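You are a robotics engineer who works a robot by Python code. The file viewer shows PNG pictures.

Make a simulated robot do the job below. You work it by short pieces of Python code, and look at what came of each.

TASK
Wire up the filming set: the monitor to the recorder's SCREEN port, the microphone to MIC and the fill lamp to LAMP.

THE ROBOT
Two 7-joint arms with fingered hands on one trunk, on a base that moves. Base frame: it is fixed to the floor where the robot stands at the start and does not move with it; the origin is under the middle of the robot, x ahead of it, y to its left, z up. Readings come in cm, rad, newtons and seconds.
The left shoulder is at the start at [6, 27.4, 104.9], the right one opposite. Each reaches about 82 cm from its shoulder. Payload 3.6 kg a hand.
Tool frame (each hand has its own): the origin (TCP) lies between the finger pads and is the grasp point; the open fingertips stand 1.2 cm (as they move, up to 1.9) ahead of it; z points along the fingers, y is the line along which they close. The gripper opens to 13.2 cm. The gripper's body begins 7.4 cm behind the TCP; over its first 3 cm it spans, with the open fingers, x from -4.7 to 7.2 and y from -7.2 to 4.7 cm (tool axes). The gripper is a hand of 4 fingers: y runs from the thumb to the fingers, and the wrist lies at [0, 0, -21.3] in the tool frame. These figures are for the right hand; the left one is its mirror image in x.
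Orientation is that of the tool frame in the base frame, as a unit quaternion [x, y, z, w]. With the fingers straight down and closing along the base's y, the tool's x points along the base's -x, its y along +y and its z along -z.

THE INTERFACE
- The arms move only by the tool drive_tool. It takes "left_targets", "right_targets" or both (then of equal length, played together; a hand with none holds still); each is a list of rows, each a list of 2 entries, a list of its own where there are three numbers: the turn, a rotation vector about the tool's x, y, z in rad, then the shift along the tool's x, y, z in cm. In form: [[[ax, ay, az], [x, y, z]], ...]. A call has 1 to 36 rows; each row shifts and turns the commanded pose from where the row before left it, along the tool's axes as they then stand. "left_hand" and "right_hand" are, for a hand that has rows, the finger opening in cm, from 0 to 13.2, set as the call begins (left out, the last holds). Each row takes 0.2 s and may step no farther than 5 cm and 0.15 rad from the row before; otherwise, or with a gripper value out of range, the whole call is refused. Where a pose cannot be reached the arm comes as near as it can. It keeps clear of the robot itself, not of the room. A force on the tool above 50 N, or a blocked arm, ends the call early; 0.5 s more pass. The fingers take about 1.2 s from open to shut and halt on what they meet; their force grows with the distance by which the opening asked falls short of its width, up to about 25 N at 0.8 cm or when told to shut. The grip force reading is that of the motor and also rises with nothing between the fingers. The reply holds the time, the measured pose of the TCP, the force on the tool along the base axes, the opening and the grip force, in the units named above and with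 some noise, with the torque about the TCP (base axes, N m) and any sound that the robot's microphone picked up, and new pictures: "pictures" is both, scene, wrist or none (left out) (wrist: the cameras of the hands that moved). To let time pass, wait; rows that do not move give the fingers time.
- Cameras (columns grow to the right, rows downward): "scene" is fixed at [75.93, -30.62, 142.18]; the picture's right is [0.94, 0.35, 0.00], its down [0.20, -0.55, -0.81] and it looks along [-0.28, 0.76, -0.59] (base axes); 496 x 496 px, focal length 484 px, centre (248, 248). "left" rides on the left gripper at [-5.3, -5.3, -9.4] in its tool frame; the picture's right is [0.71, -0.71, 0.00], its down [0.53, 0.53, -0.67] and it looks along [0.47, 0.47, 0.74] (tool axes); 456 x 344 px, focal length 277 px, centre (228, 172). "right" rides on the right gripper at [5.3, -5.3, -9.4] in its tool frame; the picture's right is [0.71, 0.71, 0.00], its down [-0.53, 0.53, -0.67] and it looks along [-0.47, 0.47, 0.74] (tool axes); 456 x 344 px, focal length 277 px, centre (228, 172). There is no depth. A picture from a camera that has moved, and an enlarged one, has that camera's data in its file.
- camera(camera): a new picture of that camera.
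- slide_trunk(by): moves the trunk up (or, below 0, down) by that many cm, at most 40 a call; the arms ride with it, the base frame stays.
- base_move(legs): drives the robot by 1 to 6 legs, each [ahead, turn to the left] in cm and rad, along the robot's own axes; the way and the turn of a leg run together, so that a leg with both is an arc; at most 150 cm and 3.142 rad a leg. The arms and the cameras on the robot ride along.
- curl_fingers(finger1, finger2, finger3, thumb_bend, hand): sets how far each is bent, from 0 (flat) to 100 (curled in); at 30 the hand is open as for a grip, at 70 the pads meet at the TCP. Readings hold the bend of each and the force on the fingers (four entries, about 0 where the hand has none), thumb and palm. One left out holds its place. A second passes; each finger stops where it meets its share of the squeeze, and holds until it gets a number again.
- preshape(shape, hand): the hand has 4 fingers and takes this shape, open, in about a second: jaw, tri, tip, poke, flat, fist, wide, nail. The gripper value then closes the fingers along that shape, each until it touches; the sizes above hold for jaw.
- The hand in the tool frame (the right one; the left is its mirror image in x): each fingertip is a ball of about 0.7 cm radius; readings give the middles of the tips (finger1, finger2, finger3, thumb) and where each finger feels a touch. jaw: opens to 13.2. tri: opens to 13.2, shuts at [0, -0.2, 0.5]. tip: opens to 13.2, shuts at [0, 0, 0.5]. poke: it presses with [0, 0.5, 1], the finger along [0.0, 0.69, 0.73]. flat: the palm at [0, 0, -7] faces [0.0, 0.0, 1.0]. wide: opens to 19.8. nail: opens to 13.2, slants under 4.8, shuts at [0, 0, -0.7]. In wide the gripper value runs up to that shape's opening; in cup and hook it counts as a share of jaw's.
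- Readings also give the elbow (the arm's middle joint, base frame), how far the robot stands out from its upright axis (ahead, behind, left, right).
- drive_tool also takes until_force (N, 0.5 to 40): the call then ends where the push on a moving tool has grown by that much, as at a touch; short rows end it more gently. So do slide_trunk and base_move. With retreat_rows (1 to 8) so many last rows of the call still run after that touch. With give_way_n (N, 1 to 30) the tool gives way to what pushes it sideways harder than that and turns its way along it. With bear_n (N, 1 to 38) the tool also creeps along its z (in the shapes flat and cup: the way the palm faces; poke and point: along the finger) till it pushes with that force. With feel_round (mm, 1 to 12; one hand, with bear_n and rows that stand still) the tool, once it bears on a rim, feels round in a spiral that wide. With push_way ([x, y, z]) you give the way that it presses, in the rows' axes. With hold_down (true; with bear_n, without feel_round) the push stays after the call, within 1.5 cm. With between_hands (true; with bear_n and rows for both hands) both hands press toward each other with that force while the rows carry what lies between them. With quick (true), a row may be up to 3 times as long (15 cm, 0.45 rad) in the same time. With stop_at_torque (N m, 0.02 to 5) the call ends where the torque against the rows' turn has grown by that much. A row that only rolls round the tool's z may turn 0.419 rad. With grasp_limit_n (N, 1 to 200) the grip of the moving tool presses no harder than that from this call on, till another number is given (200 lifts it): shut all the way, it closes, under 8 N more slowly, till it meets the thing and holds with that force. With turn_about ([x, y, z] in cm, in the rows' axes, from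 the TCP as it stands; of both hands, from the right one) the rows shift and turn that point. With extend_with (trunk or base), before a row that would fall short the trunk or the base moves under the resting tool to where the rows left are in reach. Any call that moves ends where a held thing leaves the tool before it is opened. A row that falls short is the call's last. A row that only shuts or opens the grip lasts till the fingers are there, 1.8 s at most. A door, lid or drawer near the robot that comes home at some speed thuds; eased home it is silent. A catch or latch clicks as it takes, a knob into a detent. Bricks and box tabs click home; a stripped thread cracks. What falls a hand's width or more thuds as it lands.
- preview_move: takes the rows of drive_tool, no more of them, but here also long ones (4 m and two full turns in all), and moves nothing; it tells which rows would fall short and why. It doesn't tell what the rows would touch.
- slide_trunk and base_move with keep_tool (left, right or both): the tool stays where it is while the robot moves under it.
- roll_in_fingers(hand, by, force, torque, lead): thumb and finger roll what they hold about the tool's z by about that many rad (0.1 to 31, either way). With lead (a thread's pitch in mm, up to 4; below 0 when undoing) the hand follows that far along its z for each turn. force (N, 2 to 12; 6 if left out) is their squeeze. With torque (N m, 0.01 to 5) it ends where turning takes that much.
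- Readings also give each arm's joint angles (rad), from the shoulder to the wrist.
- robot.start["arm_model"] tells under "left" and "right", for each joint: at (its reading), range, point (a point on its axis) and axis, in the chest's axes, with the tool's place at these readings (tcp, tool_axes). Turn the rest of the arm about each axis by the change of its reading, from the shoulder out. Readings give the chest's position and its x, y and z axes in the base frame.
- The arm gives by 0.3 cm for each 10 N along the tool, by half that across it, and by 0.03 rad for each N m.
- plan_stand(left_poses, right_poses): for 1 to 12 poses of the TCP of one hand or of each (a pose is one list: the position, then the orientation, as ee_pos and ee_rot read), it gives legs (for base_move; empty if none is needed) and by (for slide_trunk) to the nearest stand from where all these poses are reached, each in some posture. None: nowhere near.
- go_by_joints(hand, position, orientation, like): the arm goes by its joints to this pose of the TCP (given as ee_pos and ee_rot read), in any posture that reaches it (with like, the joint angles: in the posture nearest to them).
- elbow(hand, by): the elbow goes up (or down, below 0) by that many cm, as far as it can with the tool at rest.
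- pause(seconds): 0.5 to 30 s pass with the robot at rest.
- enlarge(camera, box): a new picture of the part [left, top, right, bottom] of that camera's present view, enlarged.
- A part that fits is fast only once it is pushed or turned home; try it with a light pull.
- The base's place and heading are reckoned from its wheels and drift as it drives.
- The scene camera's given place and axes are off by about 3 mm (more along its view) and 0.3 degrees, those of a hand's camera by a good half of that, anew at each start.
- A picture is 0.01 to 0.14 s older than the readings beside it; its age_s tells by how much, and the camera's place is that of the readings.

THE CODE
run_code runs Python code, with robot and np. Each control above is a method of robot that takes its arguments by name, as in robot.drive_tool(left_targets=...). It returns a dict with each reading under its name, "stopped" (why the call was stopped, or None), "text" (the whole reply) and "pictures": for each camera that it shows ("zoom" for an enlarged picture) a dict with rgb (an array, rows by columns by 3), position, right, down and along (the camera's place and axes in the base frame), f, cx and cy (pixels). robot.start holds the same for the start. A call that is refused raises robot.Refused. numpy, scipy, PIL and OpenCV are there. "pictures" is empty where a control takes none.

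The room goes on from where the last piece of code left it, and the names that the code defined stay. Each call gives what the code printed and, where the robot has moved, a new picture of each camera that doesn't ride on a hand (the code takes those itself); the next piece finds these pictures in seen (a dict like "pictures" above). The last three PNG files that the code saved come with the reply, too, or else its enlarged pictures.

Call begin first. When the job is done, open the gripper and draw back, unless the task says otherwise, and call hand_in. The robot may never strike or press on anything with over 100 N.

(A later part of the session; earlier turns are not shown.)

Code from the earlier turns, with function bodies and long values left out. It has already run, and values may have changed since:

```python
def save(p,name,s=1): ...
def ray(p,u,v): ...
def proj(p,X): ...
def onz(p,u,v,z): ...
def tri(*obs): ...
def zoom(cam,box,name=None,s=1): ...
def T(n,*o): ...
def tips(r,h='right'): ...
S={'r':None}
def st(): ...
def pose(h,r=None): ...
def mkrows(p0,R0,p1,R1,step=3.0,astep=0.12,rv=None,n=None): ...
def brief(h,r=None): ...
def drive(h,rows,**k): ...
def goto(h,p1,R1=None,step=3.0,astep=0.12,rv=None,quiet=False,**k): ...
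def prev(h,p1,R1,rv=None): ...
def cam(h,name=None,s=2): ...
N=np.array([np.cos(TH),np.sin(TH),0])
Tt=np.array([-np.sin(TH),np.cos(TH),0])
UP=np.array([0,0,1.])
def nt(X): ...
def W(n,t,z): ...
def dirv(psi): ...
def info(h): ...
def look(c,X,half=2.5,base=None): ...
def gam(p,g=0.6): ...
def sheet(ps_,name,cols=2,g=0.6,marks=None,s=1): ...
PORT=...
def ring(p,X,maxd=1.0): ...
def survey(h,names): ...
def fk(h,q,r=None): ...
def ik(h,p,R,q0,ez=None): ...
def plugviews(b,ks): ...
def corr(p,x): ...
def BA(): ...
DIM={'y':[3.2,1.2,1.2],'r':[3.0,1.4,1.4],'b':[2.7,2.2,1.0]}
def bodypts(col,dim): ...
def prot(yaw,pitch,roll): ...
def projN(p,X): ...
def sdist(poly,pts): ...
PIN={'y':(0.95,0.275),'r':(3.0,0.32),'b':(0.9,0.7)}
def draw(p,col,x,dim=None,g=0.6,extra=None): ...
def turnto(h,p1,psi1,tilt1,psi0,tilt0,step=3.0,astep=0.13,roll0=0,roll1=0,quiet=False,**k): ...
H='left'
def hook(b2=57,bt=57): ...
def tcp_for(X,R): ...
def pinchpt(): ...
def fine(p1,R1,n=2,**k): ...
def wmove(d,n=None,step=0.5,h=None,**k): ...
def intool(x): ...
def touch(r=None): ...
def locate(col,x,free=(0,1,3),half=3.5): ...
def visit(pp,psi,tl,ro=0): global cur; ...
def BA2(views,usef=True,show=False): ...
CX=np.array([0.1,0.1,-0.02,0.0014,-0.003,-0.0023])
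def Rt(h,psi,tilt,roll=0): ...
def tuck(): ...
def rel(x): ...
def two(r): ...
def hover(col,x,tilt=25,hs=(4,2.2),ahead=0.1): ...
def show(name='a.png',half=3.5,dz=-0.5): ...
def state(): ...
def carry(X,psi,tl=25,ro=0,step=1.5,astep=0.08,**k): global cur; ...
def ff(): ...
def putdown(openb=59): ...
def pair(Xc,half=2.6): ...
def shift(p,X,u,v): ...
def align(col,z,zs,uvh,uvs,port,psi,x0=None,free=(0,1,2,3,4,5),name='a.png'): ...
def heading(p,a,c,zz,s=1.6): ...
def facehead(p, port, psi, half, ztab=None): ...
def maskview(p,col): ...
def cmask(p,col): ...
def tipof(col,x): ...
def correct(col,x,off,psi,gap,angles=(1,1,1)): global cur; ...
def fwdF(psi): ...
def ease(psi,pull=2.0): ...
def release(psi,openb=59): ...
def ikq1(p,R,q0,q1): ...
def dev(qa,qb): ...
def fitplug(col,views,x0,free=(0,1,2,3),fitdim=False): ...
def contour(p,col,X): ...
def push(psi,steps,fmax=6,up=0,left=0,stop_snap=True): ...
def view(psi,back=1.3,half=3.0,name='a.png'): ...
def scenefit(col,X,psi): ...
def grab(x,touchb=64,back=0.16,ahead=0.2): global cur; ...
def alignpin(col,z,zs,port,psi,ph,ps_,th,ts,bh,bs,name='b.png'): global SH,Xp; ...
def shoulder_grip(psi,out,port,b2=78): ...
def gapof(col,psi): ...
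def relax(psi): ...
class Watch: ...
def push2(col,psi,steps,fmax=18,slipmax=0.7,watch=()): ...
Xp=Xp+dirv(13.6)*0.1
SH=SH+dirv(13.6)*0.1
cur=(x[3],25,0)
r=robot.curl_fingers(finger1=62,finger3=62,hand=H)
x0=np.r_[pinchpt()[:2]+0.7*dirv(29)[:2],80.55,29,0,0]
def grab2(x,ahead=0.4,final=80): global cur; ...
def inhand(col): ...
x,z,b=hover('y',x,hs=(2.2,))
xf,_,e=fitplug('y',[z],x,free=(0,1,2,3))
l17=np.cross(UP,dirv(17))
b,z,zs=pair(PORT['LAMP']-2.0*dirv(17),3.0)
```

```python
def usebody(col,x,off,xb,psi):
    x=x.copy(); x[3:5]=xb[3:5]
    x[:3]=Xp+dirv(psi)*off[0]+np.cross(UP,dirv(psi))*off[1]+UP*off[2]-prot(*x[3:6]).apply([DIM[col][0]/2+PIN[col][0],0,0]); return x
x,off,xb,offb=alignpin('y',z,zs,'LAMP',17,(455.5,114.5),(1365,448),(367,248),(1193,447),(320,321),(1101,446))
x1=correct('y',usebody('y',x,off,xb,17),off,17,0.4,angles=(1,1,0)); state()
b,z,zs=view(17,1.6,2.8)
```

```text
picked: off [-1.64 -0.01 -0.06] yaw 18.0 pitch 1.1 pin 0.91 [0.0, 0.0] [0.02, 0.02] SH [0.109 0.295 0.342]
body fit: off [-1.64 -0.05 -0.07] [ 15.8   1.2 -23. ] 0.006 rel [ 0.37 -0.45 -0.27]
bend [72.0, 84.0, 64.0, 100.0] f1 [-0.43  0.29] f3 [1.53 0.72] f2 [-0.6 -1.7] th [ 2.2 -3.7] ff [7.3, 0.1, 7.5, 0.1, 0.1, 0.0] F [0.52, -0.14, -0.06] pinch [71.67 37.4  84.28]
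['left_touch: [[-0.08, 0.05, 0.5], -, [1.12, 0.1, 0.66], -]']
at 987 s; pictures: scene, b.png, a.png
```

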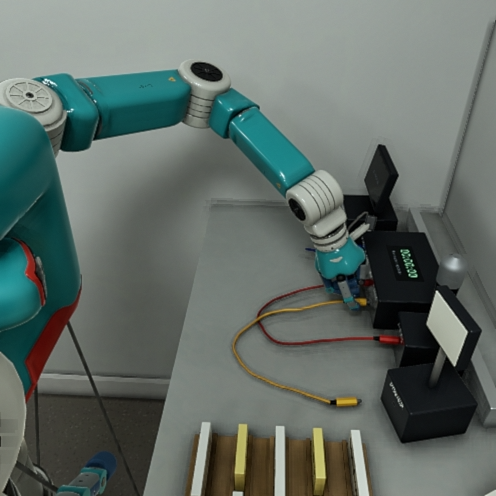

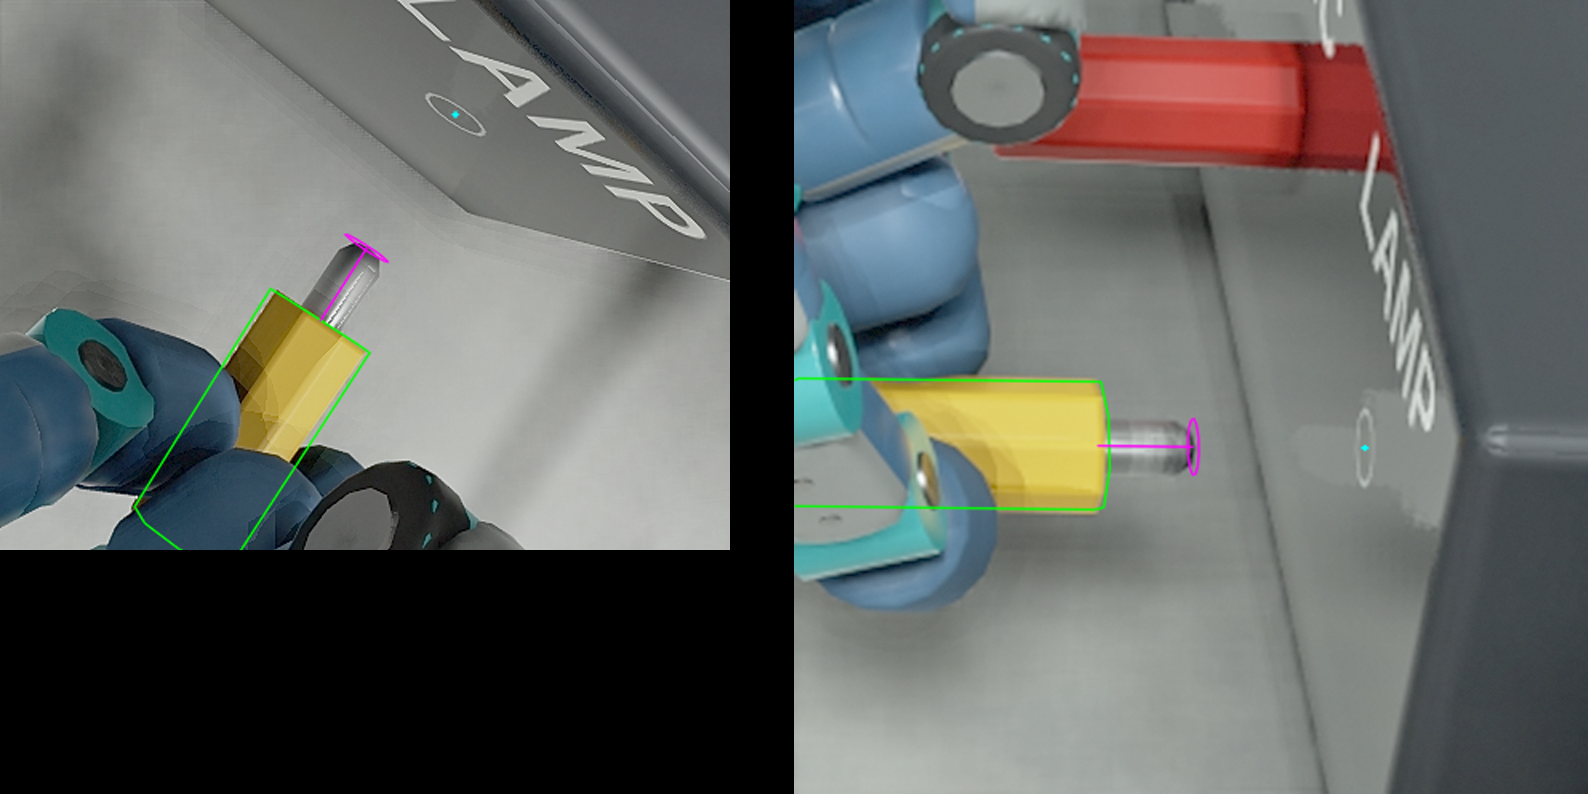

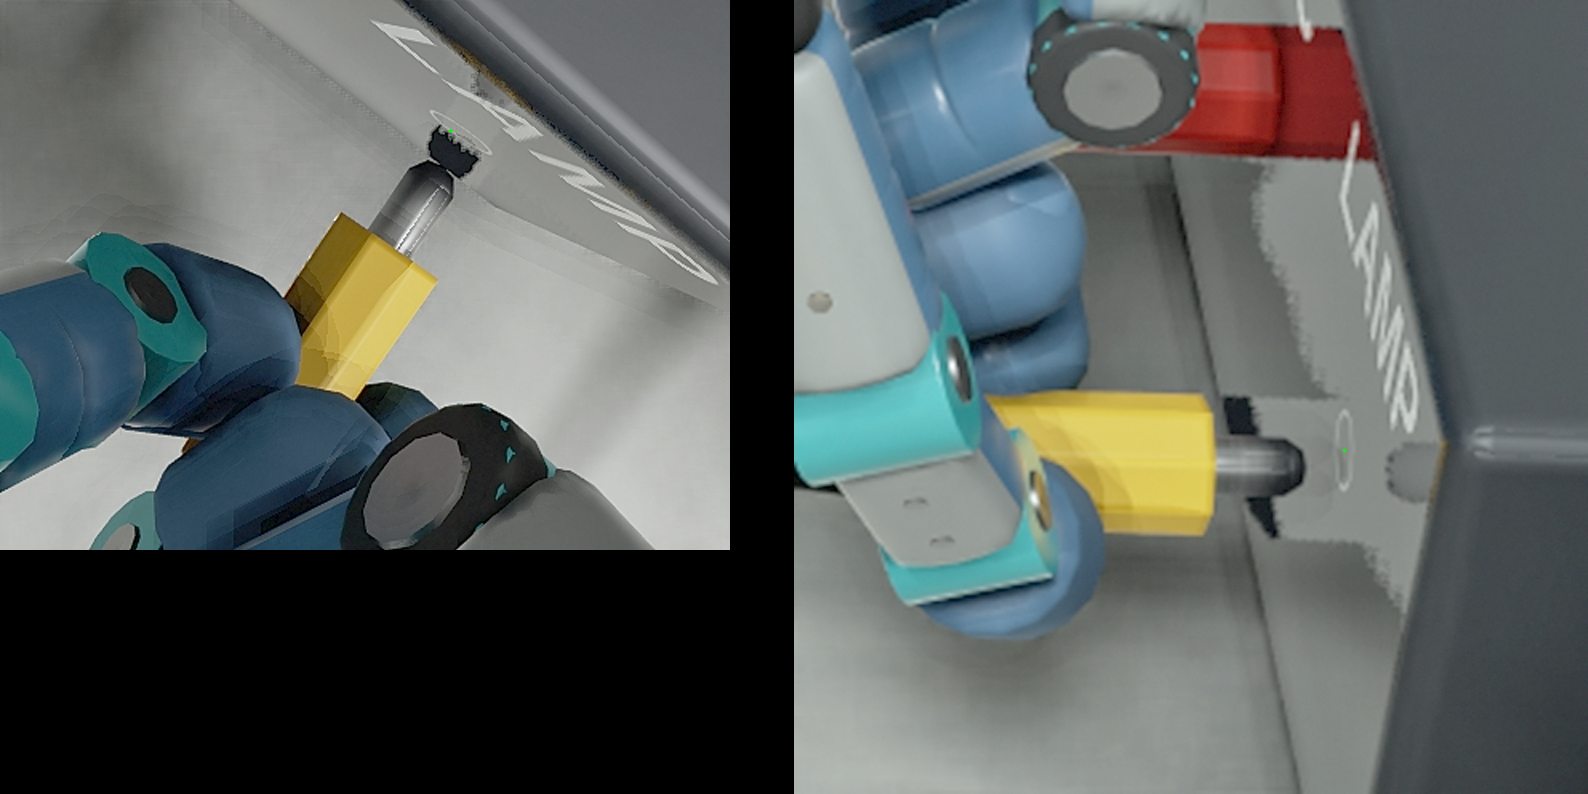

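```python
import inspect
state(); print(ff(), Xp, SH)
b,z,zs=view(17,1.6,2.8)
```

```text
bend [72.0, 85.0, 64.0, 100.0] f1 [-0.43  0.29] f3 [1.53 0.72] f2 [-0.6 -1.7] th [ 2.2 -3.8] ff [7.4, 0.0, 7.5, 0.0, 0.0, 0.0] F [0.04, -0.09, -0.09] pinch [71.67 37.39 84.28]
['left_touch: [[-0.08, 0.02, 0.47], -, [1.05, 0.17, 0.65], -]']
7.5 [74.664 37.896 84.009] [0.109 0.295 0.342]
at 988 s; pictures: scene, a.png
```

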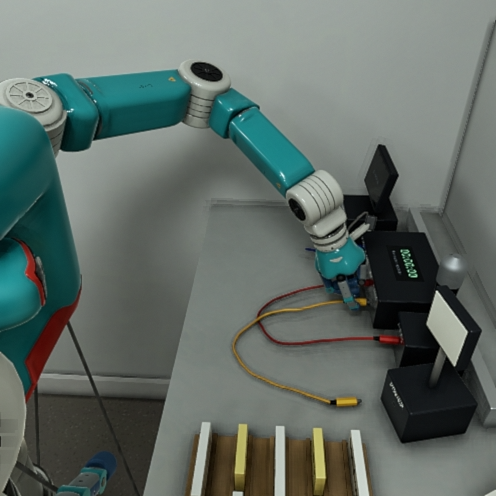

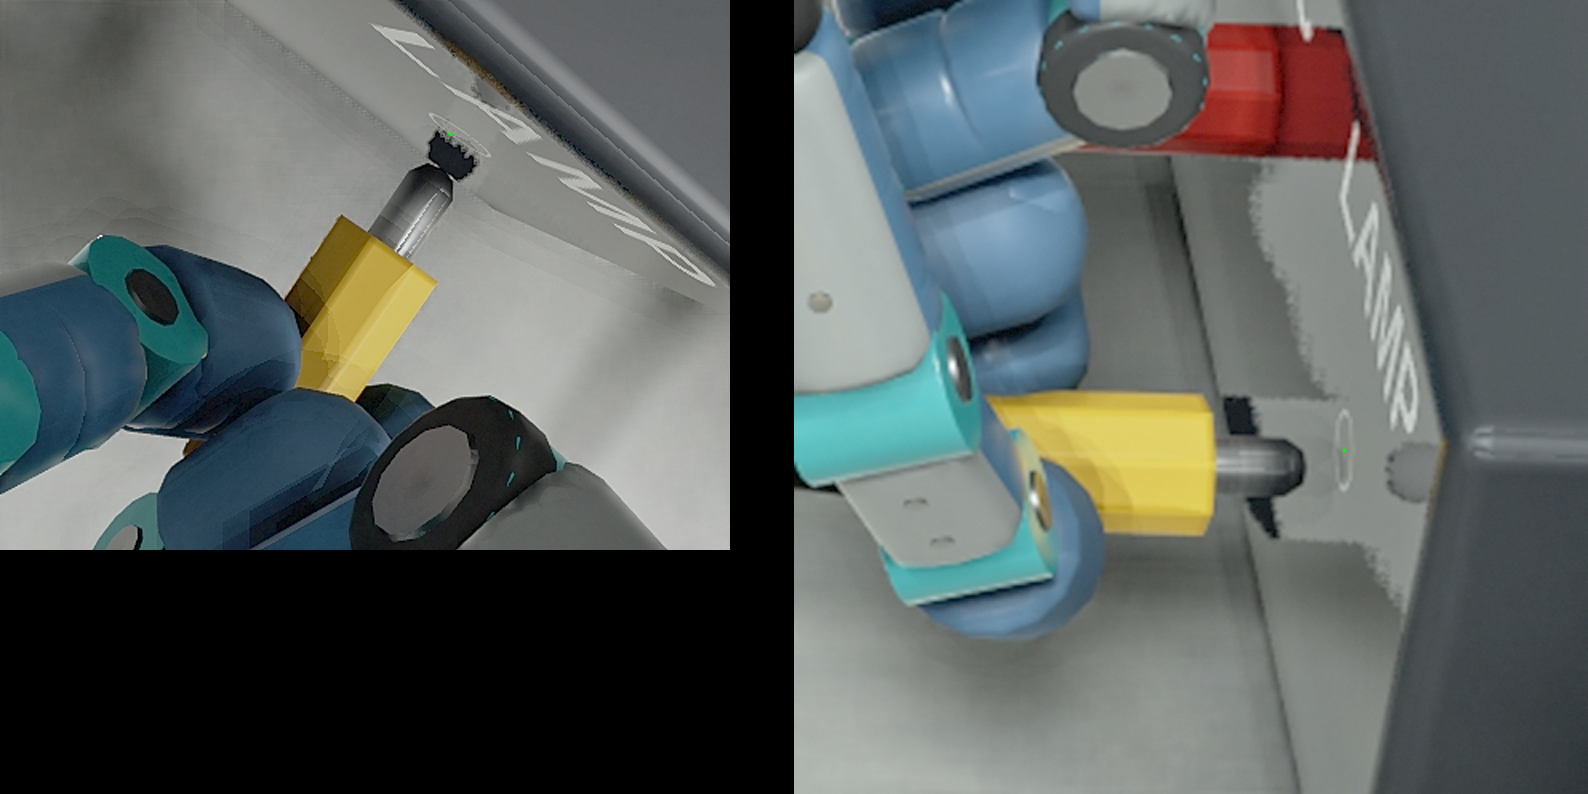

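```python
x,off,xb,offb=alignpin('y',z,zs,'LAMP',17,(460,135),(1344,450),(440,170),(1304,467),(389,247),(1210,465)); print(x,xb)
```

```text
picked: off [-0.37 -0.1  -0.14] yaw 18.4 pitch -0.2 pin 0.89 [0.01, 0.01] [0.04, 0.04] SH [0.192 0.261 0.3  ]
body fit: off [-0.37 -0.1  -0.12] [18.1  0.6 21.8] 0.006 rel [ 0.4  -0.59 -0.42]
[72.173 36.863 83.88  18.448 -0.153  0.   ] [72.168 36.878 83.862 18.109  0.6   21.831]
at 988 s; pictures: b.png
```

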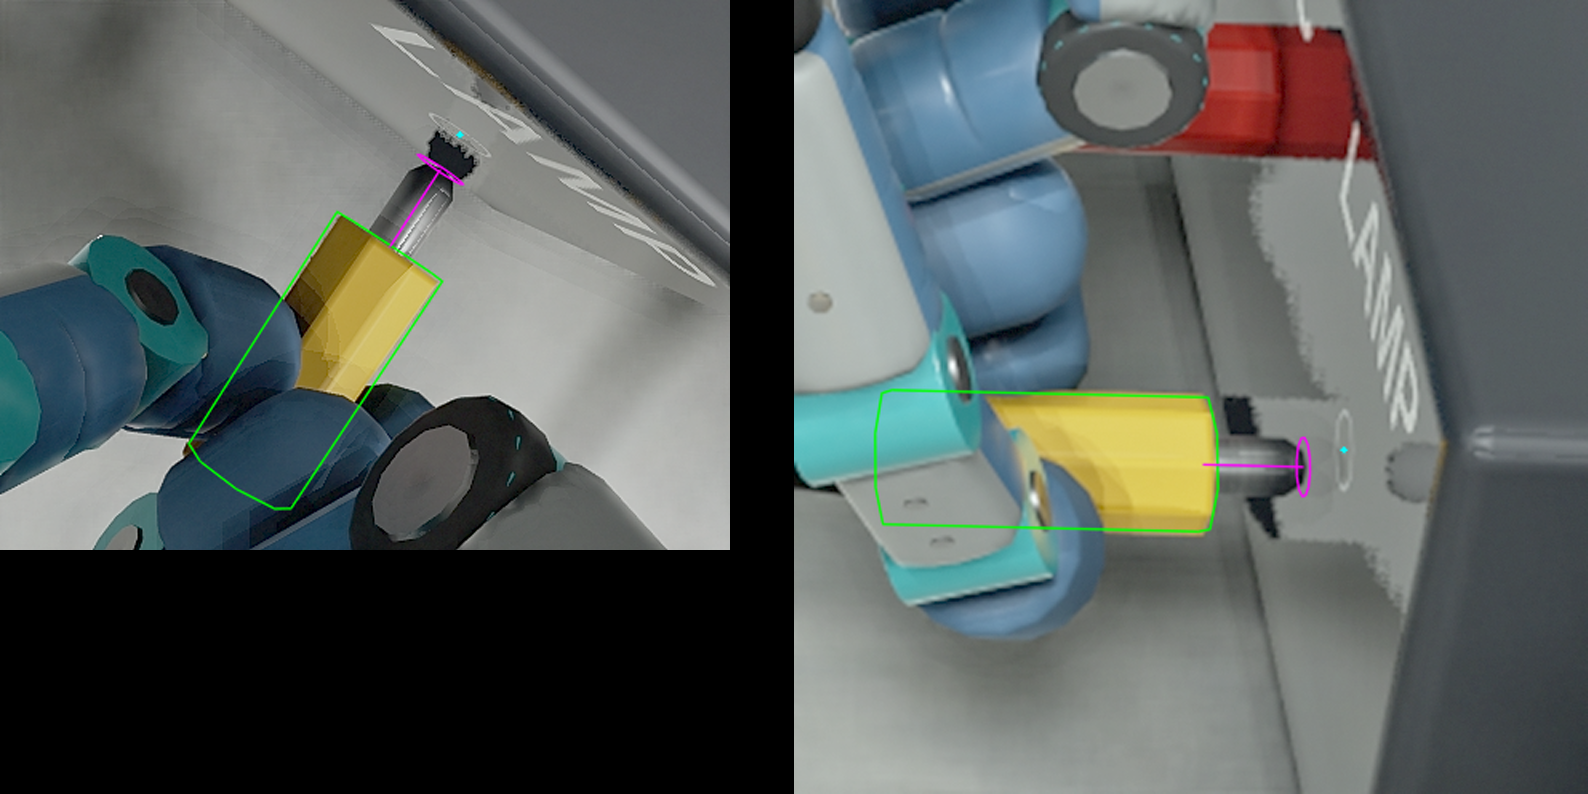

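```python
p0=pinchpt().copy()
x1=correct('y',usebody('y',x,off,xb,17),off,17,0.25,angles=(0,0,0)); state(); print(pinchpt()-p0)
b,z,zs=view(17,1.6,2.8)
```

```text
bend [72.0, 84.0, 64.0, 100.0] f1 [-0.43  0.29] f3 [1.53 0.72] f2 [-0.6 -1.7] th [ 2.2 -3.7] ff [7.4, 0.1, 7.5, 0.0, 0.0, 0.1] F [-0.13, -0.19, -0.18] pinch [71.76 37.58 84.28]
['left_touch: [[-0.1, -0.02, 0.53], -, [1.09, 0.04, 0.76], -]']
[0.09 0.19 0.  ]
at 990 s; pictures: scene, a.png
```

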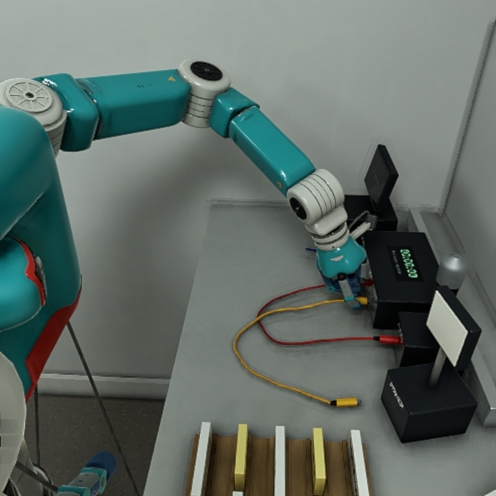

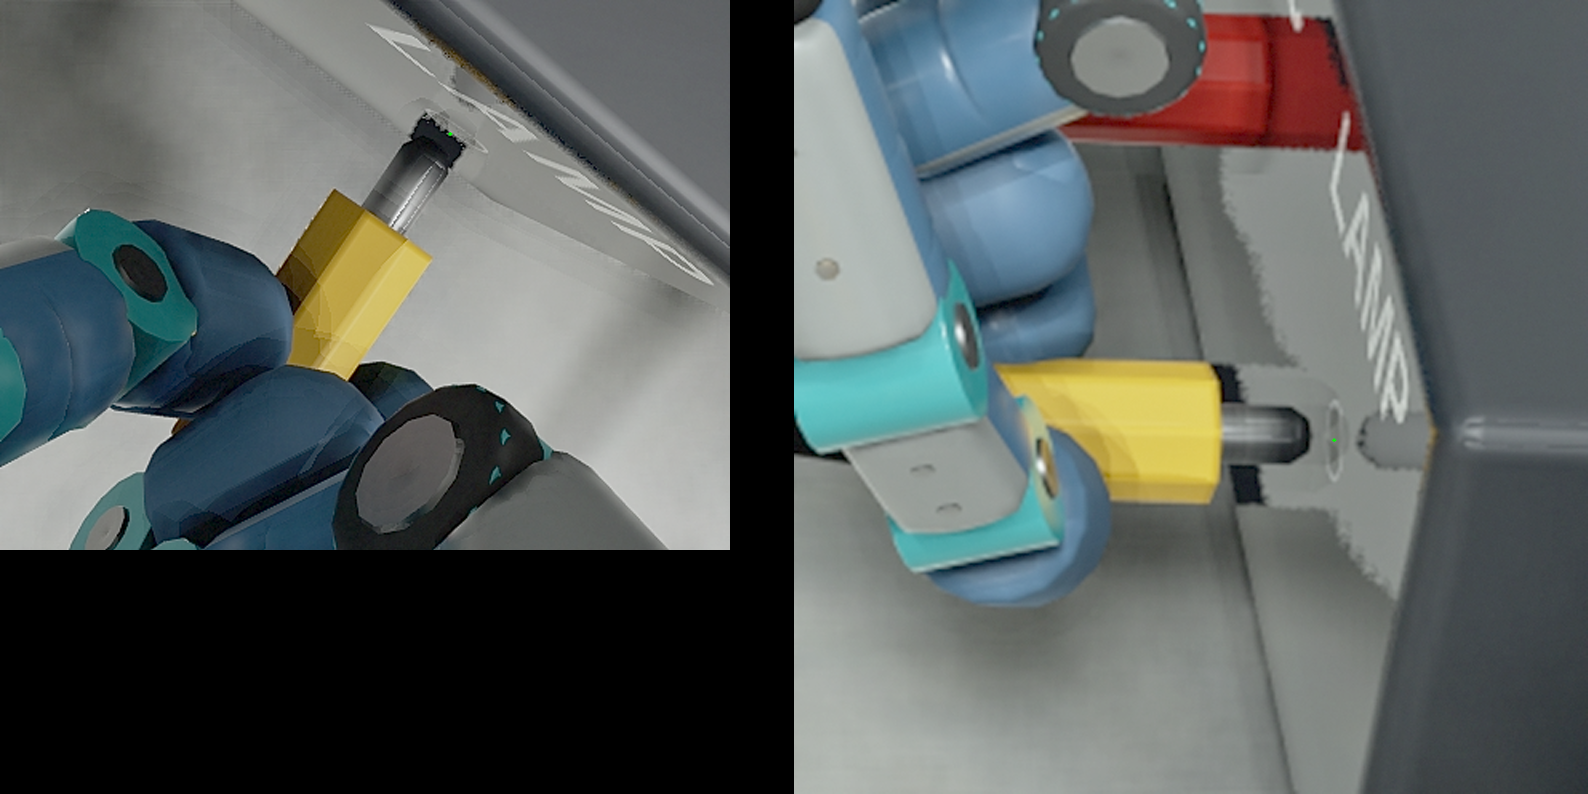

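```python
x,off,xb,offb=alignpin('y',z,zs,'LAMP',17,(458,132),(1334,440),(434,143),(1307,434),(382,222),(1214,433)); print(x,xb)
```

```text
picked: off [-0.22  0.13 -0.05] yaw 18.9 pitch 0.3 pin 0.89 [0.0, 0.0] [0.03, 0.03] SH [0.269 0.245 0.279]
body fit: off [-0.2   0.12 -0.03] [18.1  0.9 21.9] 0.007 rel [ 0.48 -0.58 -0.34]
[72.326 37.07  83.947 18.856  0.277  0.   ] [72.339 37.097 83.942 18.123  0.87  21.861]
at 990 s; pictures: b.png
```

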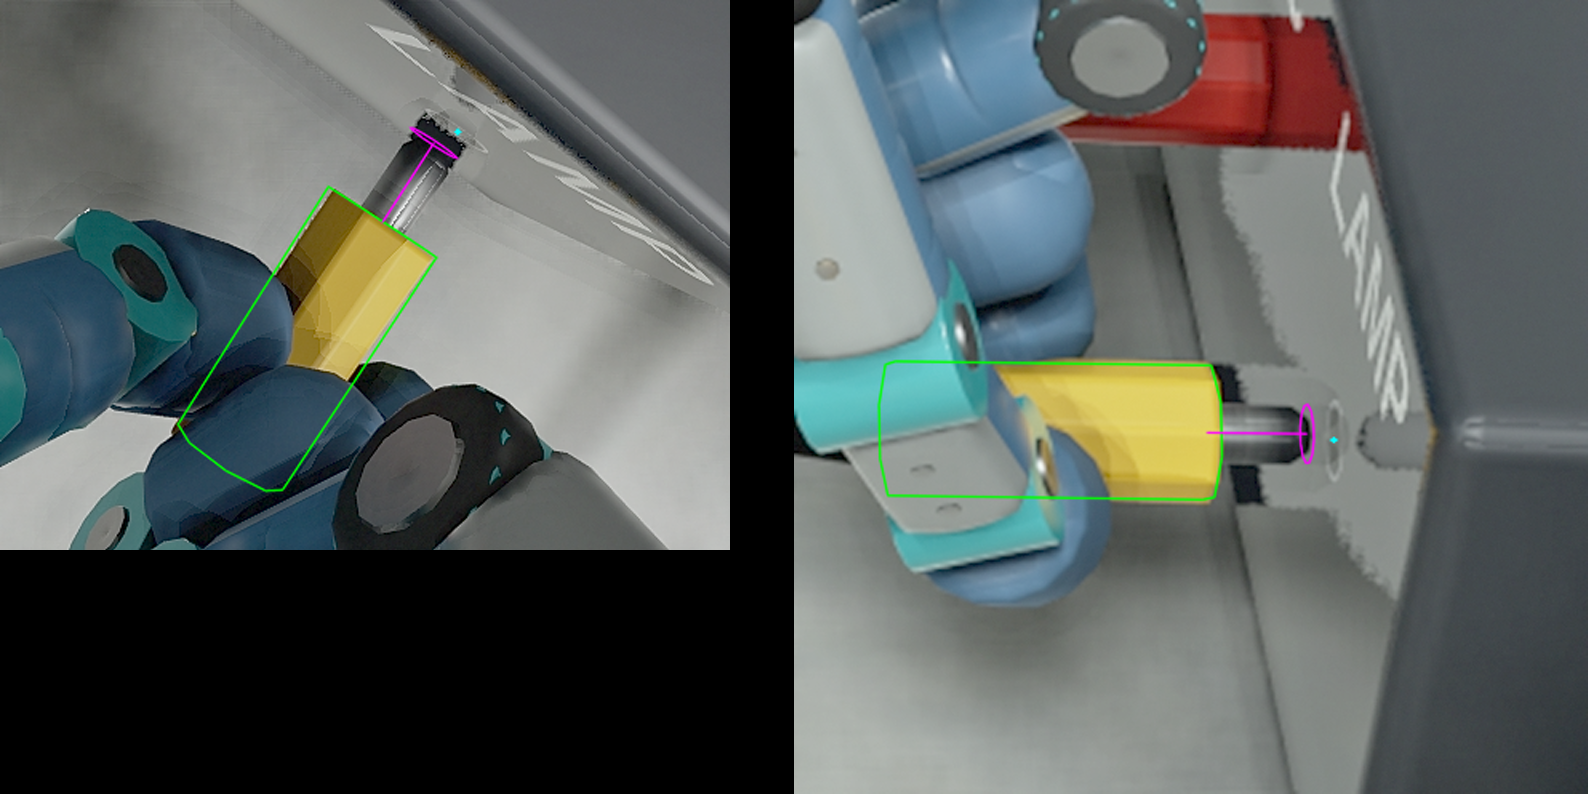

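```python
d=dirv(17); l=np.cross(UP,d)
wmove(-l*0.085+UP*0.04+d*0.05,step=0.1); robot.pause(seconds=0.7); state()
b,z,zs=view(17,1.6,2.8)
```

```text
bend [72.0, 85.0, 64.0, 100.0] f1 [-0.43  0.29] f3 [1.53 0.72] f2 [-0.6 -1.7] th [ 2.2 -3.8] ff [7.4, 0.0, 7.4, 0.1, 0.1, 0.0] F [-0.27, 0.01, -0.41] pinch [71.65 37.56 84.4 ]
['left_touch: [[-0.09, 0.01, 0.52], -, [1.11, 0.05, 0.6], -]']
at 992 s; pictures: scene, a.png
```

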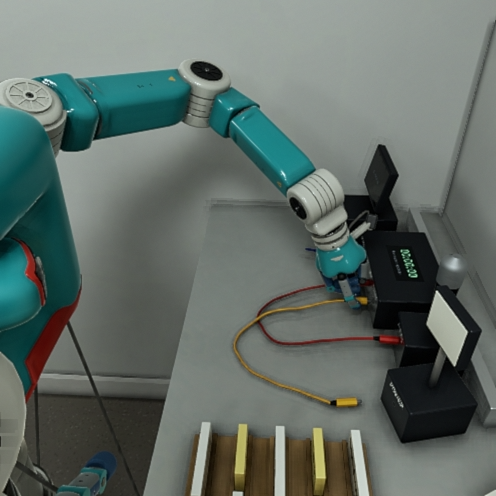

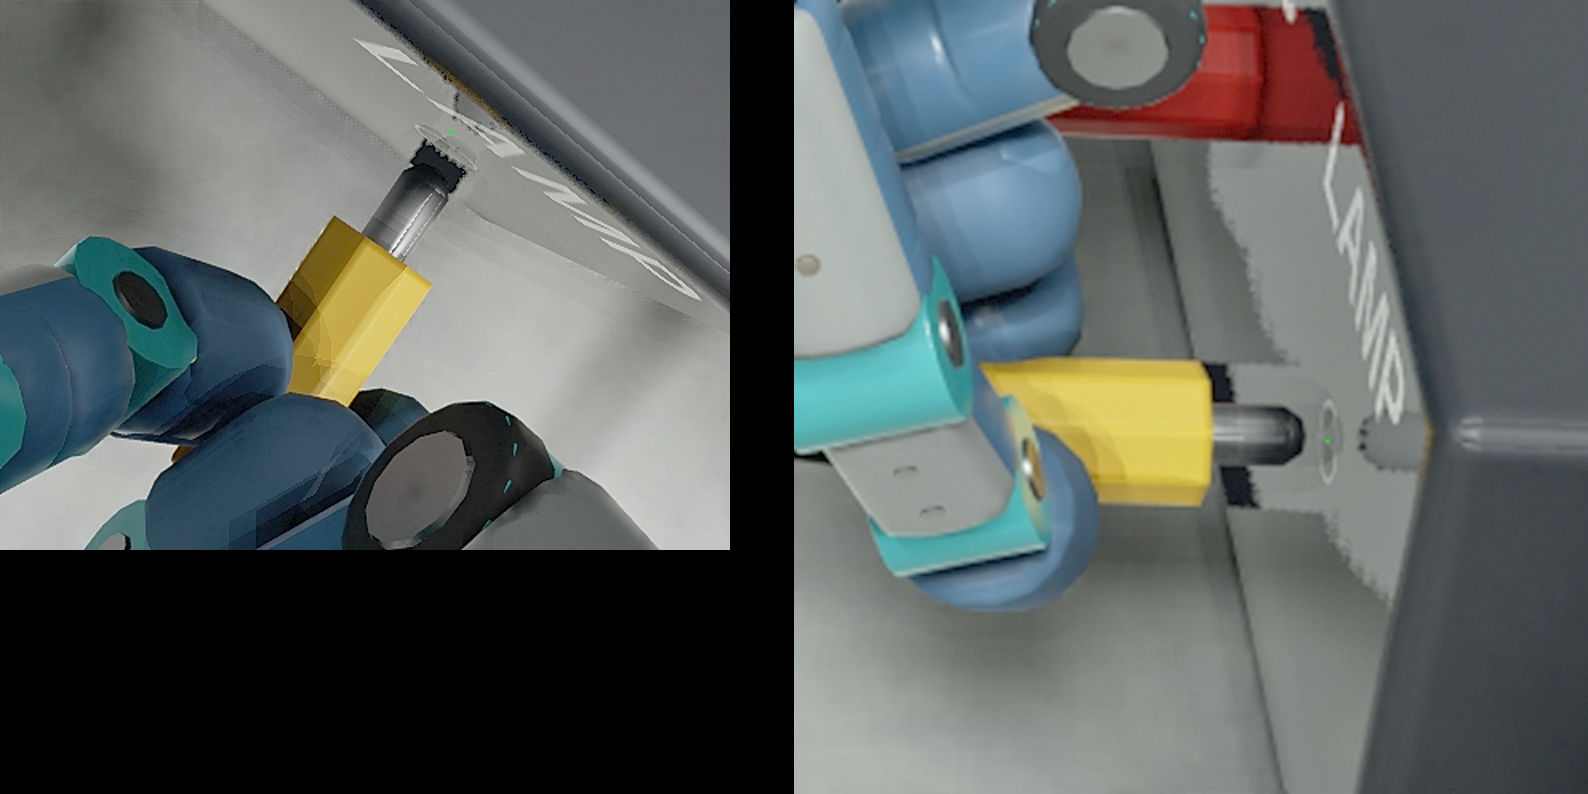

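```python
x,off,xb,offb=alignpin('y',z,zs,'LAMP',17,(446,146),(1328,441),(431,170),(1302,435),(381,249),(1207,435)); print(x,xb)
if abs(off[1])<0.1 and abs(off[2])<0.1:
    sn=push(17,[0.15]*4,fmax=4,left=-off[1]*0.7,up=-off[2]*0.7)
    b,z,zs=view(17,1.4,2.8)
```

```text
picked: off [-0.26  0.01  0.05] yaw 19.8 pitch 0.1 pin 0.88 [0.02, 0.02] [0.05, 0.05] SH [0.148 0.21  0.242]
body fit: off [-0.24 -0.01  0.09] [18.1  0.9 21.9] 0.008 rel [ 0.44 -0.76 -0.34]
[72.22  36.834 84.057 19.824  0.103  0.   ] [72.223 36.888 84.062 18.075  0.868 21.865]
0.15 F [-0.3 -0.  -0.2] fwd -2.72 [7.4, 0.1, 7.4, 0.1, 0.0, 0.0] None []
0.3 F [-2.1  1.4 -0.2] fwd -2.57 [8.3, 0.0, 6.8, 0.1, 0.0, 0.0] None []
0.45 F [-2.3  2.  -0. ] fwd -2.46 [8.7, 0.1, 6.8, 0.0, 0.0, 0.0] None []
0.6 F [-4.2  1.1  0.2] fwd -2.37 [8.3, 0.0, 6.9, 0.0, 0.1, 0.0] None []
['left_touch: [[-0.22, -0.05, 0.78], -, [0.95, 0.13, 0.64], -]']
at 997 s; pictures: scene, b.png, a.png
```

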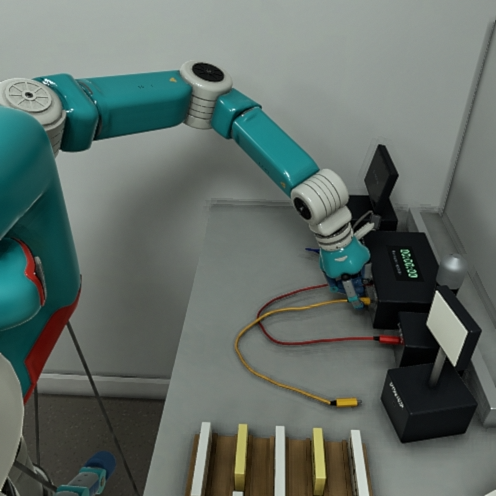

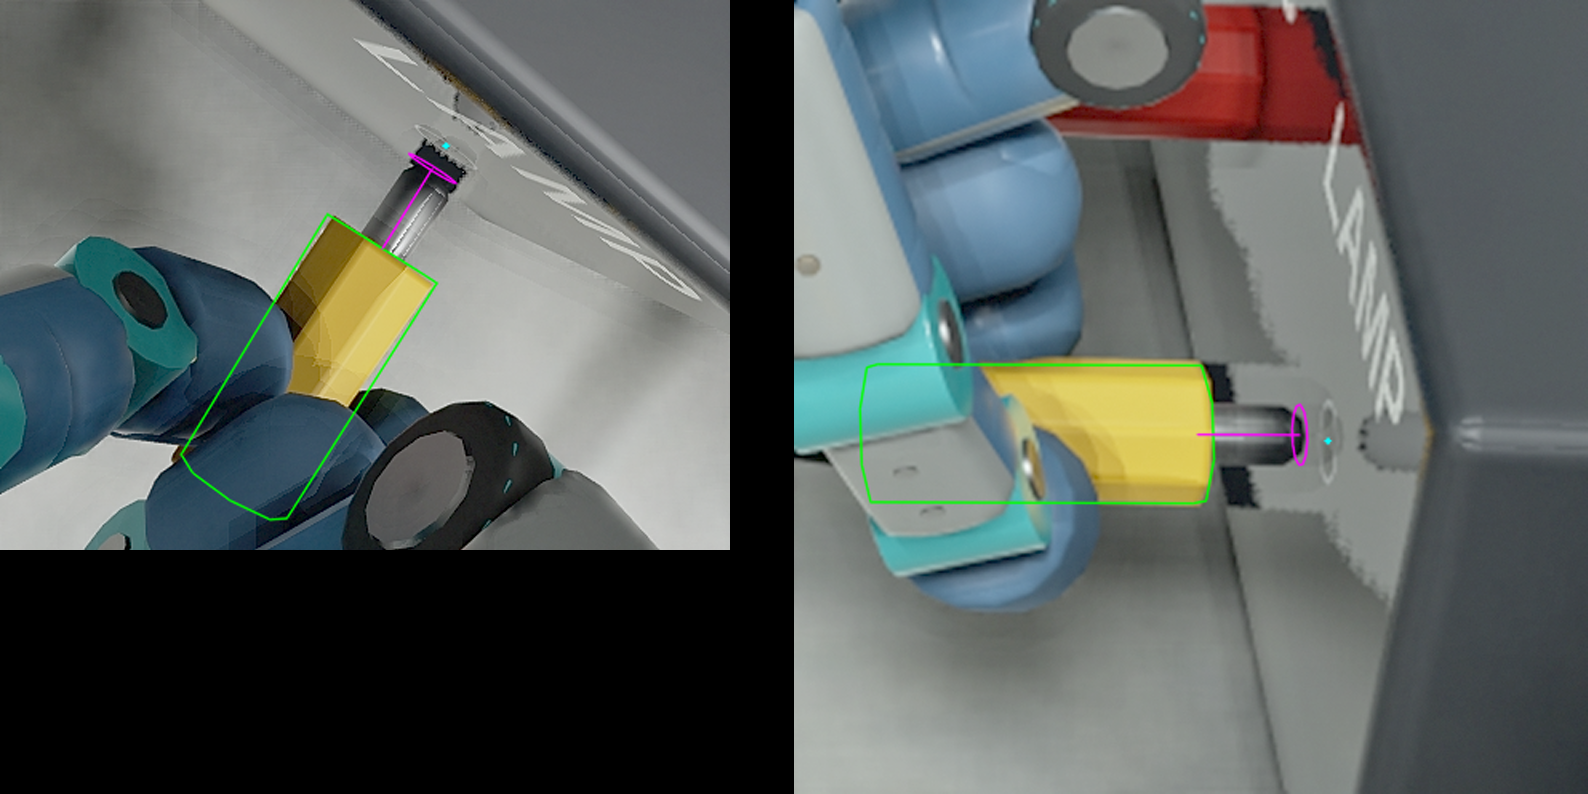

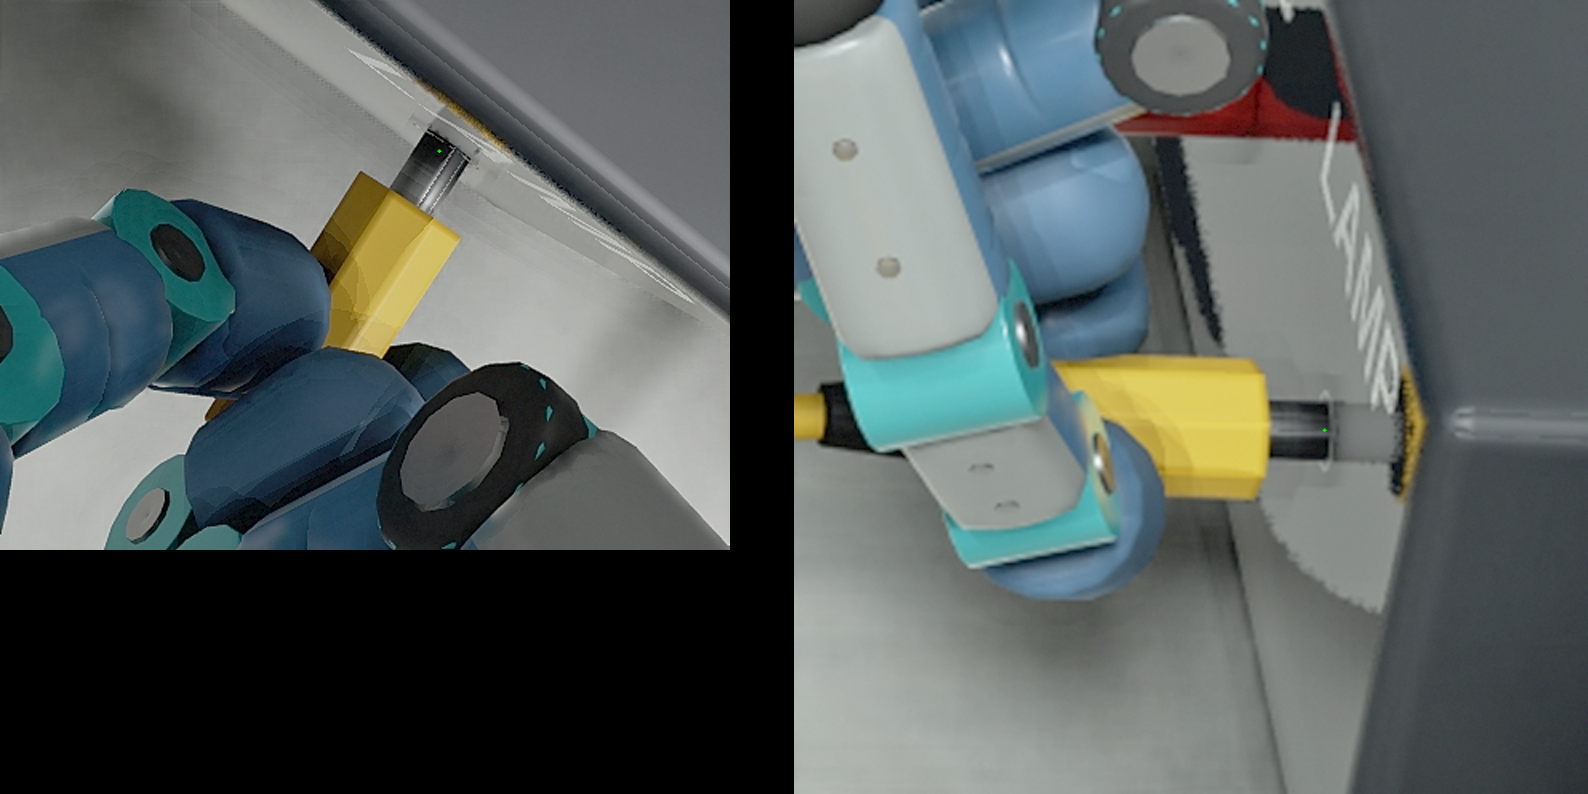

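```python
sn=push2('y',17,[0.15]*10,fmax=14,slipmax=0.45)
b,z,zs=view(17,1.4,3.2)
```

```text
gap 0.52
0.15 F [-5.6  1.9  0.4] fwd -2.25 [9.1, 0.0, 7.1, 0.0, 0.0, 0.0] None []
['left_touch: [[-0.3, -0.23, 0.69], -, [1.09, 0.07, 0.7], -]']
     gap 0.49 slip 0.09 []
0.15 F [-6.3  1.2  0.2] fwd -2.14 [9.0, 0.0, 7.2, 0.0, 0.0, 0.0] None []
['left_touch: [[-0.24, -0.16, 0.68], -, [1.01, 0.1, 0.73], -]']
     gap 0.41 slip 0.12 []
0.15 F [-7.7  1.1  0.3] fwd -2.16 [8.8, 0.0, 7.4, 0.0, 0.0, 0.0] None []
['left_touch: [[-0.25, -0.15, 0.67], -, [0.99, 0.1, 0.64], -]']
     gap 0.36 slip 0.05 []
0.15 F [-8.8  0.5  0.1] fwd -1.89 [8.9, 0.0, 7.7, 0.0, 0.0, 0.0] None []
['left_touch: [[-0.19, -0.25, 0.64], -, [0.99, 0.12, 0.74], -]']
     gap 0.32 slip 0.28 []
0.15 F [-8.2  0.7  0.3] fwd -1.94 [8.7, 0.1, 7.4, 0.0, 0.0, 0.1] None []
['left_touch: [[-0.21, -0.23, 0.85], -, [0.97, 0.03, 0.69], -]']
     gap 0.34 slip 0.25 []
0.15 F [-5.3  1.1  3. ] fwd -1.46 [8.4, 0.0, 6.9, 0.0, 0.1, 0.0] None []
['left_touch: [[-0.3, 0.4, 0.89], -, [0.88, 0.34, 0.95], -]']
     gap 0.42 slip 0.81 []
at 1004 s; pictures: scene, a.png
```

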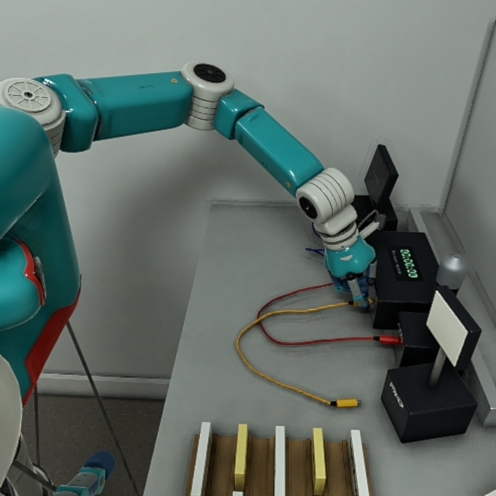

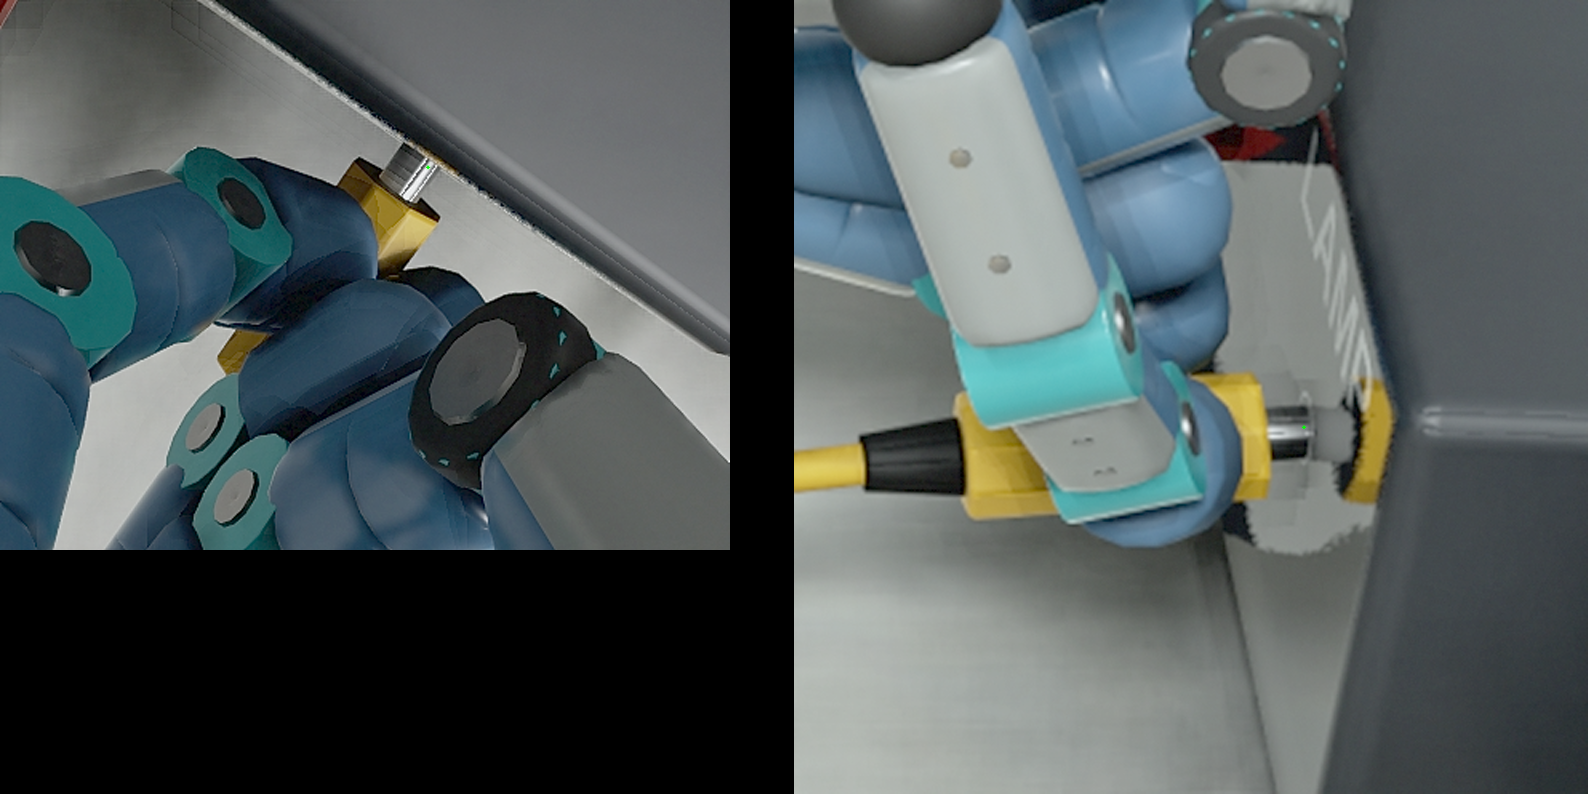

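```python
for i in range(4):
    st(); F=np.array(S['r'][H+'_mean force'])
    if F[2]<0.3: break
    wmove(UP*0.1,step=0.1); state(); print(fwdF(17), gapof('y',17))
b,z,zs=view(17,1.4,3.2)
```

```text
bend [72.0, 84.0, 67.0, 100.0] f1 [-0.38  0.23] f3 [1.11 0.44] f2 [-0.6 -1.7] th [ 2.2 -3.7] ff [7.7, 0.0, 6.4, 0.0, 0.0, 0.0] F [-4.9, -0.2, 1.59] pinch [73.16 37.78 84.59]
['left_touch: [[-0.19, 0.34, 0.78], -, [0.87, 0.23, 0.94], -]']
-4.744367645163422 0.42
bend [75.0, 84.0, 70.0, 100.0] f1 [-0.03 -0.07] f3 [0.9  0.45] f2 [-0.6 -1.7] th [ 2.2 -3.7] ff [0.1, 0.0, 0.0, 0.0, 0.0, 0.0] F [0.05, -1.69, 1.9] pinch [73.24 37.9  84.6 ]
[]
-0.44629294318327334 3.07
bend [75.0, 85.0, 69.0, 100.0] f1 [ 0.07 -0.16] f3 [0.9  0.45] f2 [-0.7 -1.7] th [ 2.2 -3.7] ff [0.0, 0.0, 0.1, 0.0, 0.0, 0.0] F [1.14, -2.19, 0.89] pinch [73.28 37.9  84.71]
[]
0.4498933884550667 0.48
bend [75.0, 84.0, 69.0, 100.0] f1 [ 0.07 -0.16] f3 [0.9  0.45] f2 [-0.7 -1.7] th [ 2.2 -3.7] ff [0.1, 0.0, 0.0, 0.0, 0.1, 0.0] F [1.18, -1.93, 0.88] pinch [73.24 37.93 84.75]
[]
0.5641622219214998 0.48
at 1010 s; pictures: scene, a.png
```

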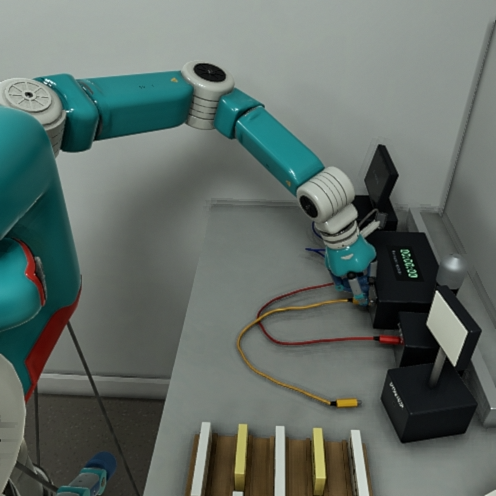

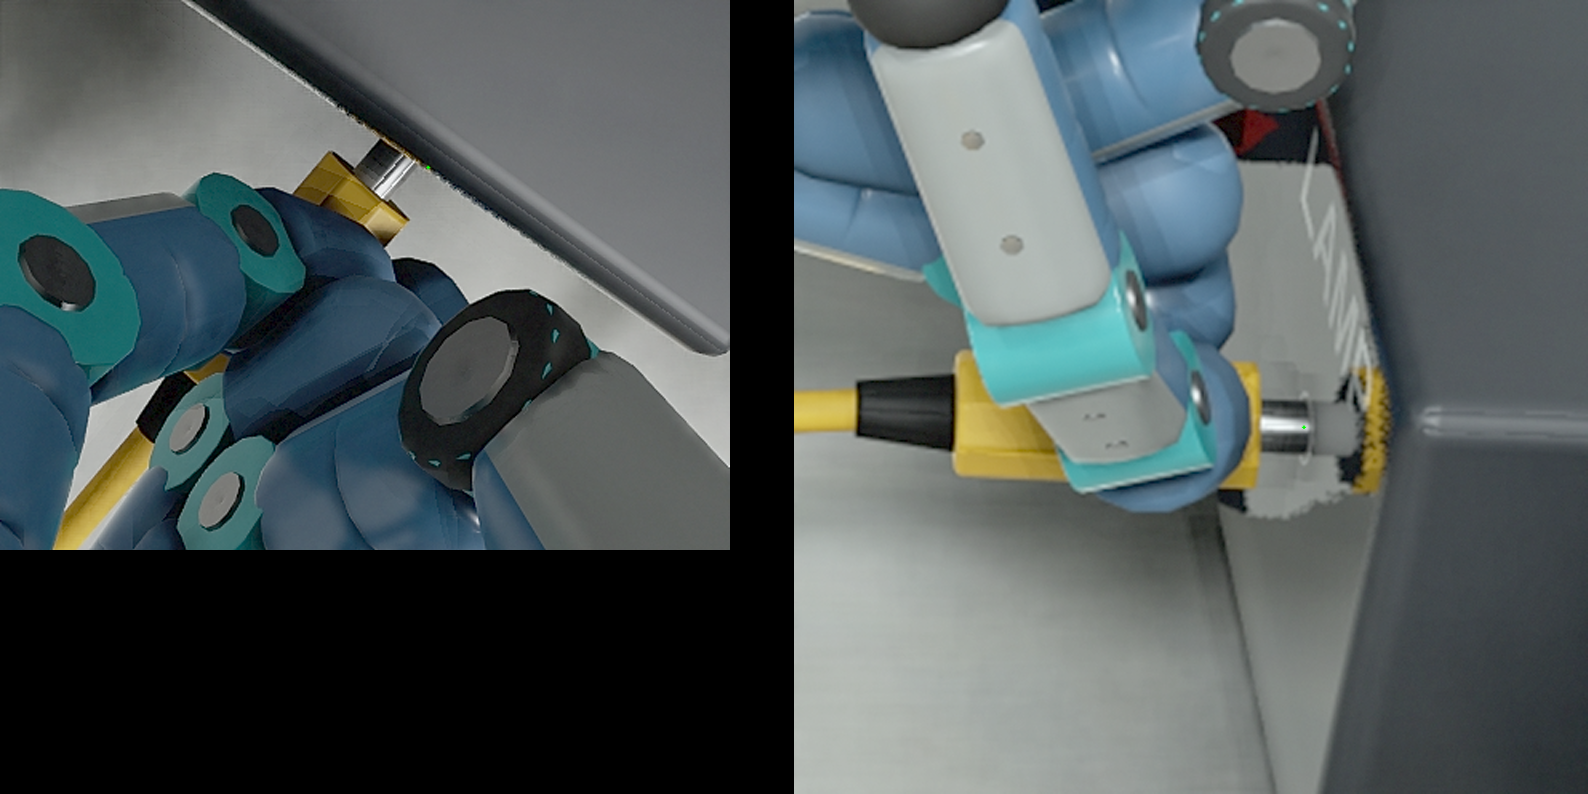

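```python
d=dirv(17); l=np.cross(UP,d)
wmove(-d*0.4+UP*0.4,step=0.15); state()
wmove(-d*1.0+UP*1.2,step=0.3); state()
b,z,zs=view(17,1.8,3.6); print(gapof('y',17)); info(H)
```

```text
bend [75.0, 84.0, 70.0, 100.0] f1 [ 0.02 -0.05] f3 [0.9  0.45] f2 [-0.6 -1.7] th [ 2.2 -3.7] ff [0.0, 0.0, 0.0, 0.1, 0.1, 0.1] F [0.15, 0.24, -0.28] pinch [72.84 37.84 85.2 ]
[]
bend [75.0, 84.0, 70.0, 100.0] f1 [ 0.02 -0.05] f3 [0.9  0.45] f2 [-0.6 -1.7] th [ 2.2 -3.7] ff [0.1, 0.0, 0.0, 0.0, 0.0, 0.0] F [0.03, -0.42, 0.33] pinch [71.83 37.47 86.35]
[]
0.44
left nt [79.47 14.86 86.76] elbow [ 50.6  34.3 115.8] q [1.175, 1.192, -1.391, 1.751, -1.984, 0.951, 0.878]
at 1014 s; pictures: scene, a.png
```

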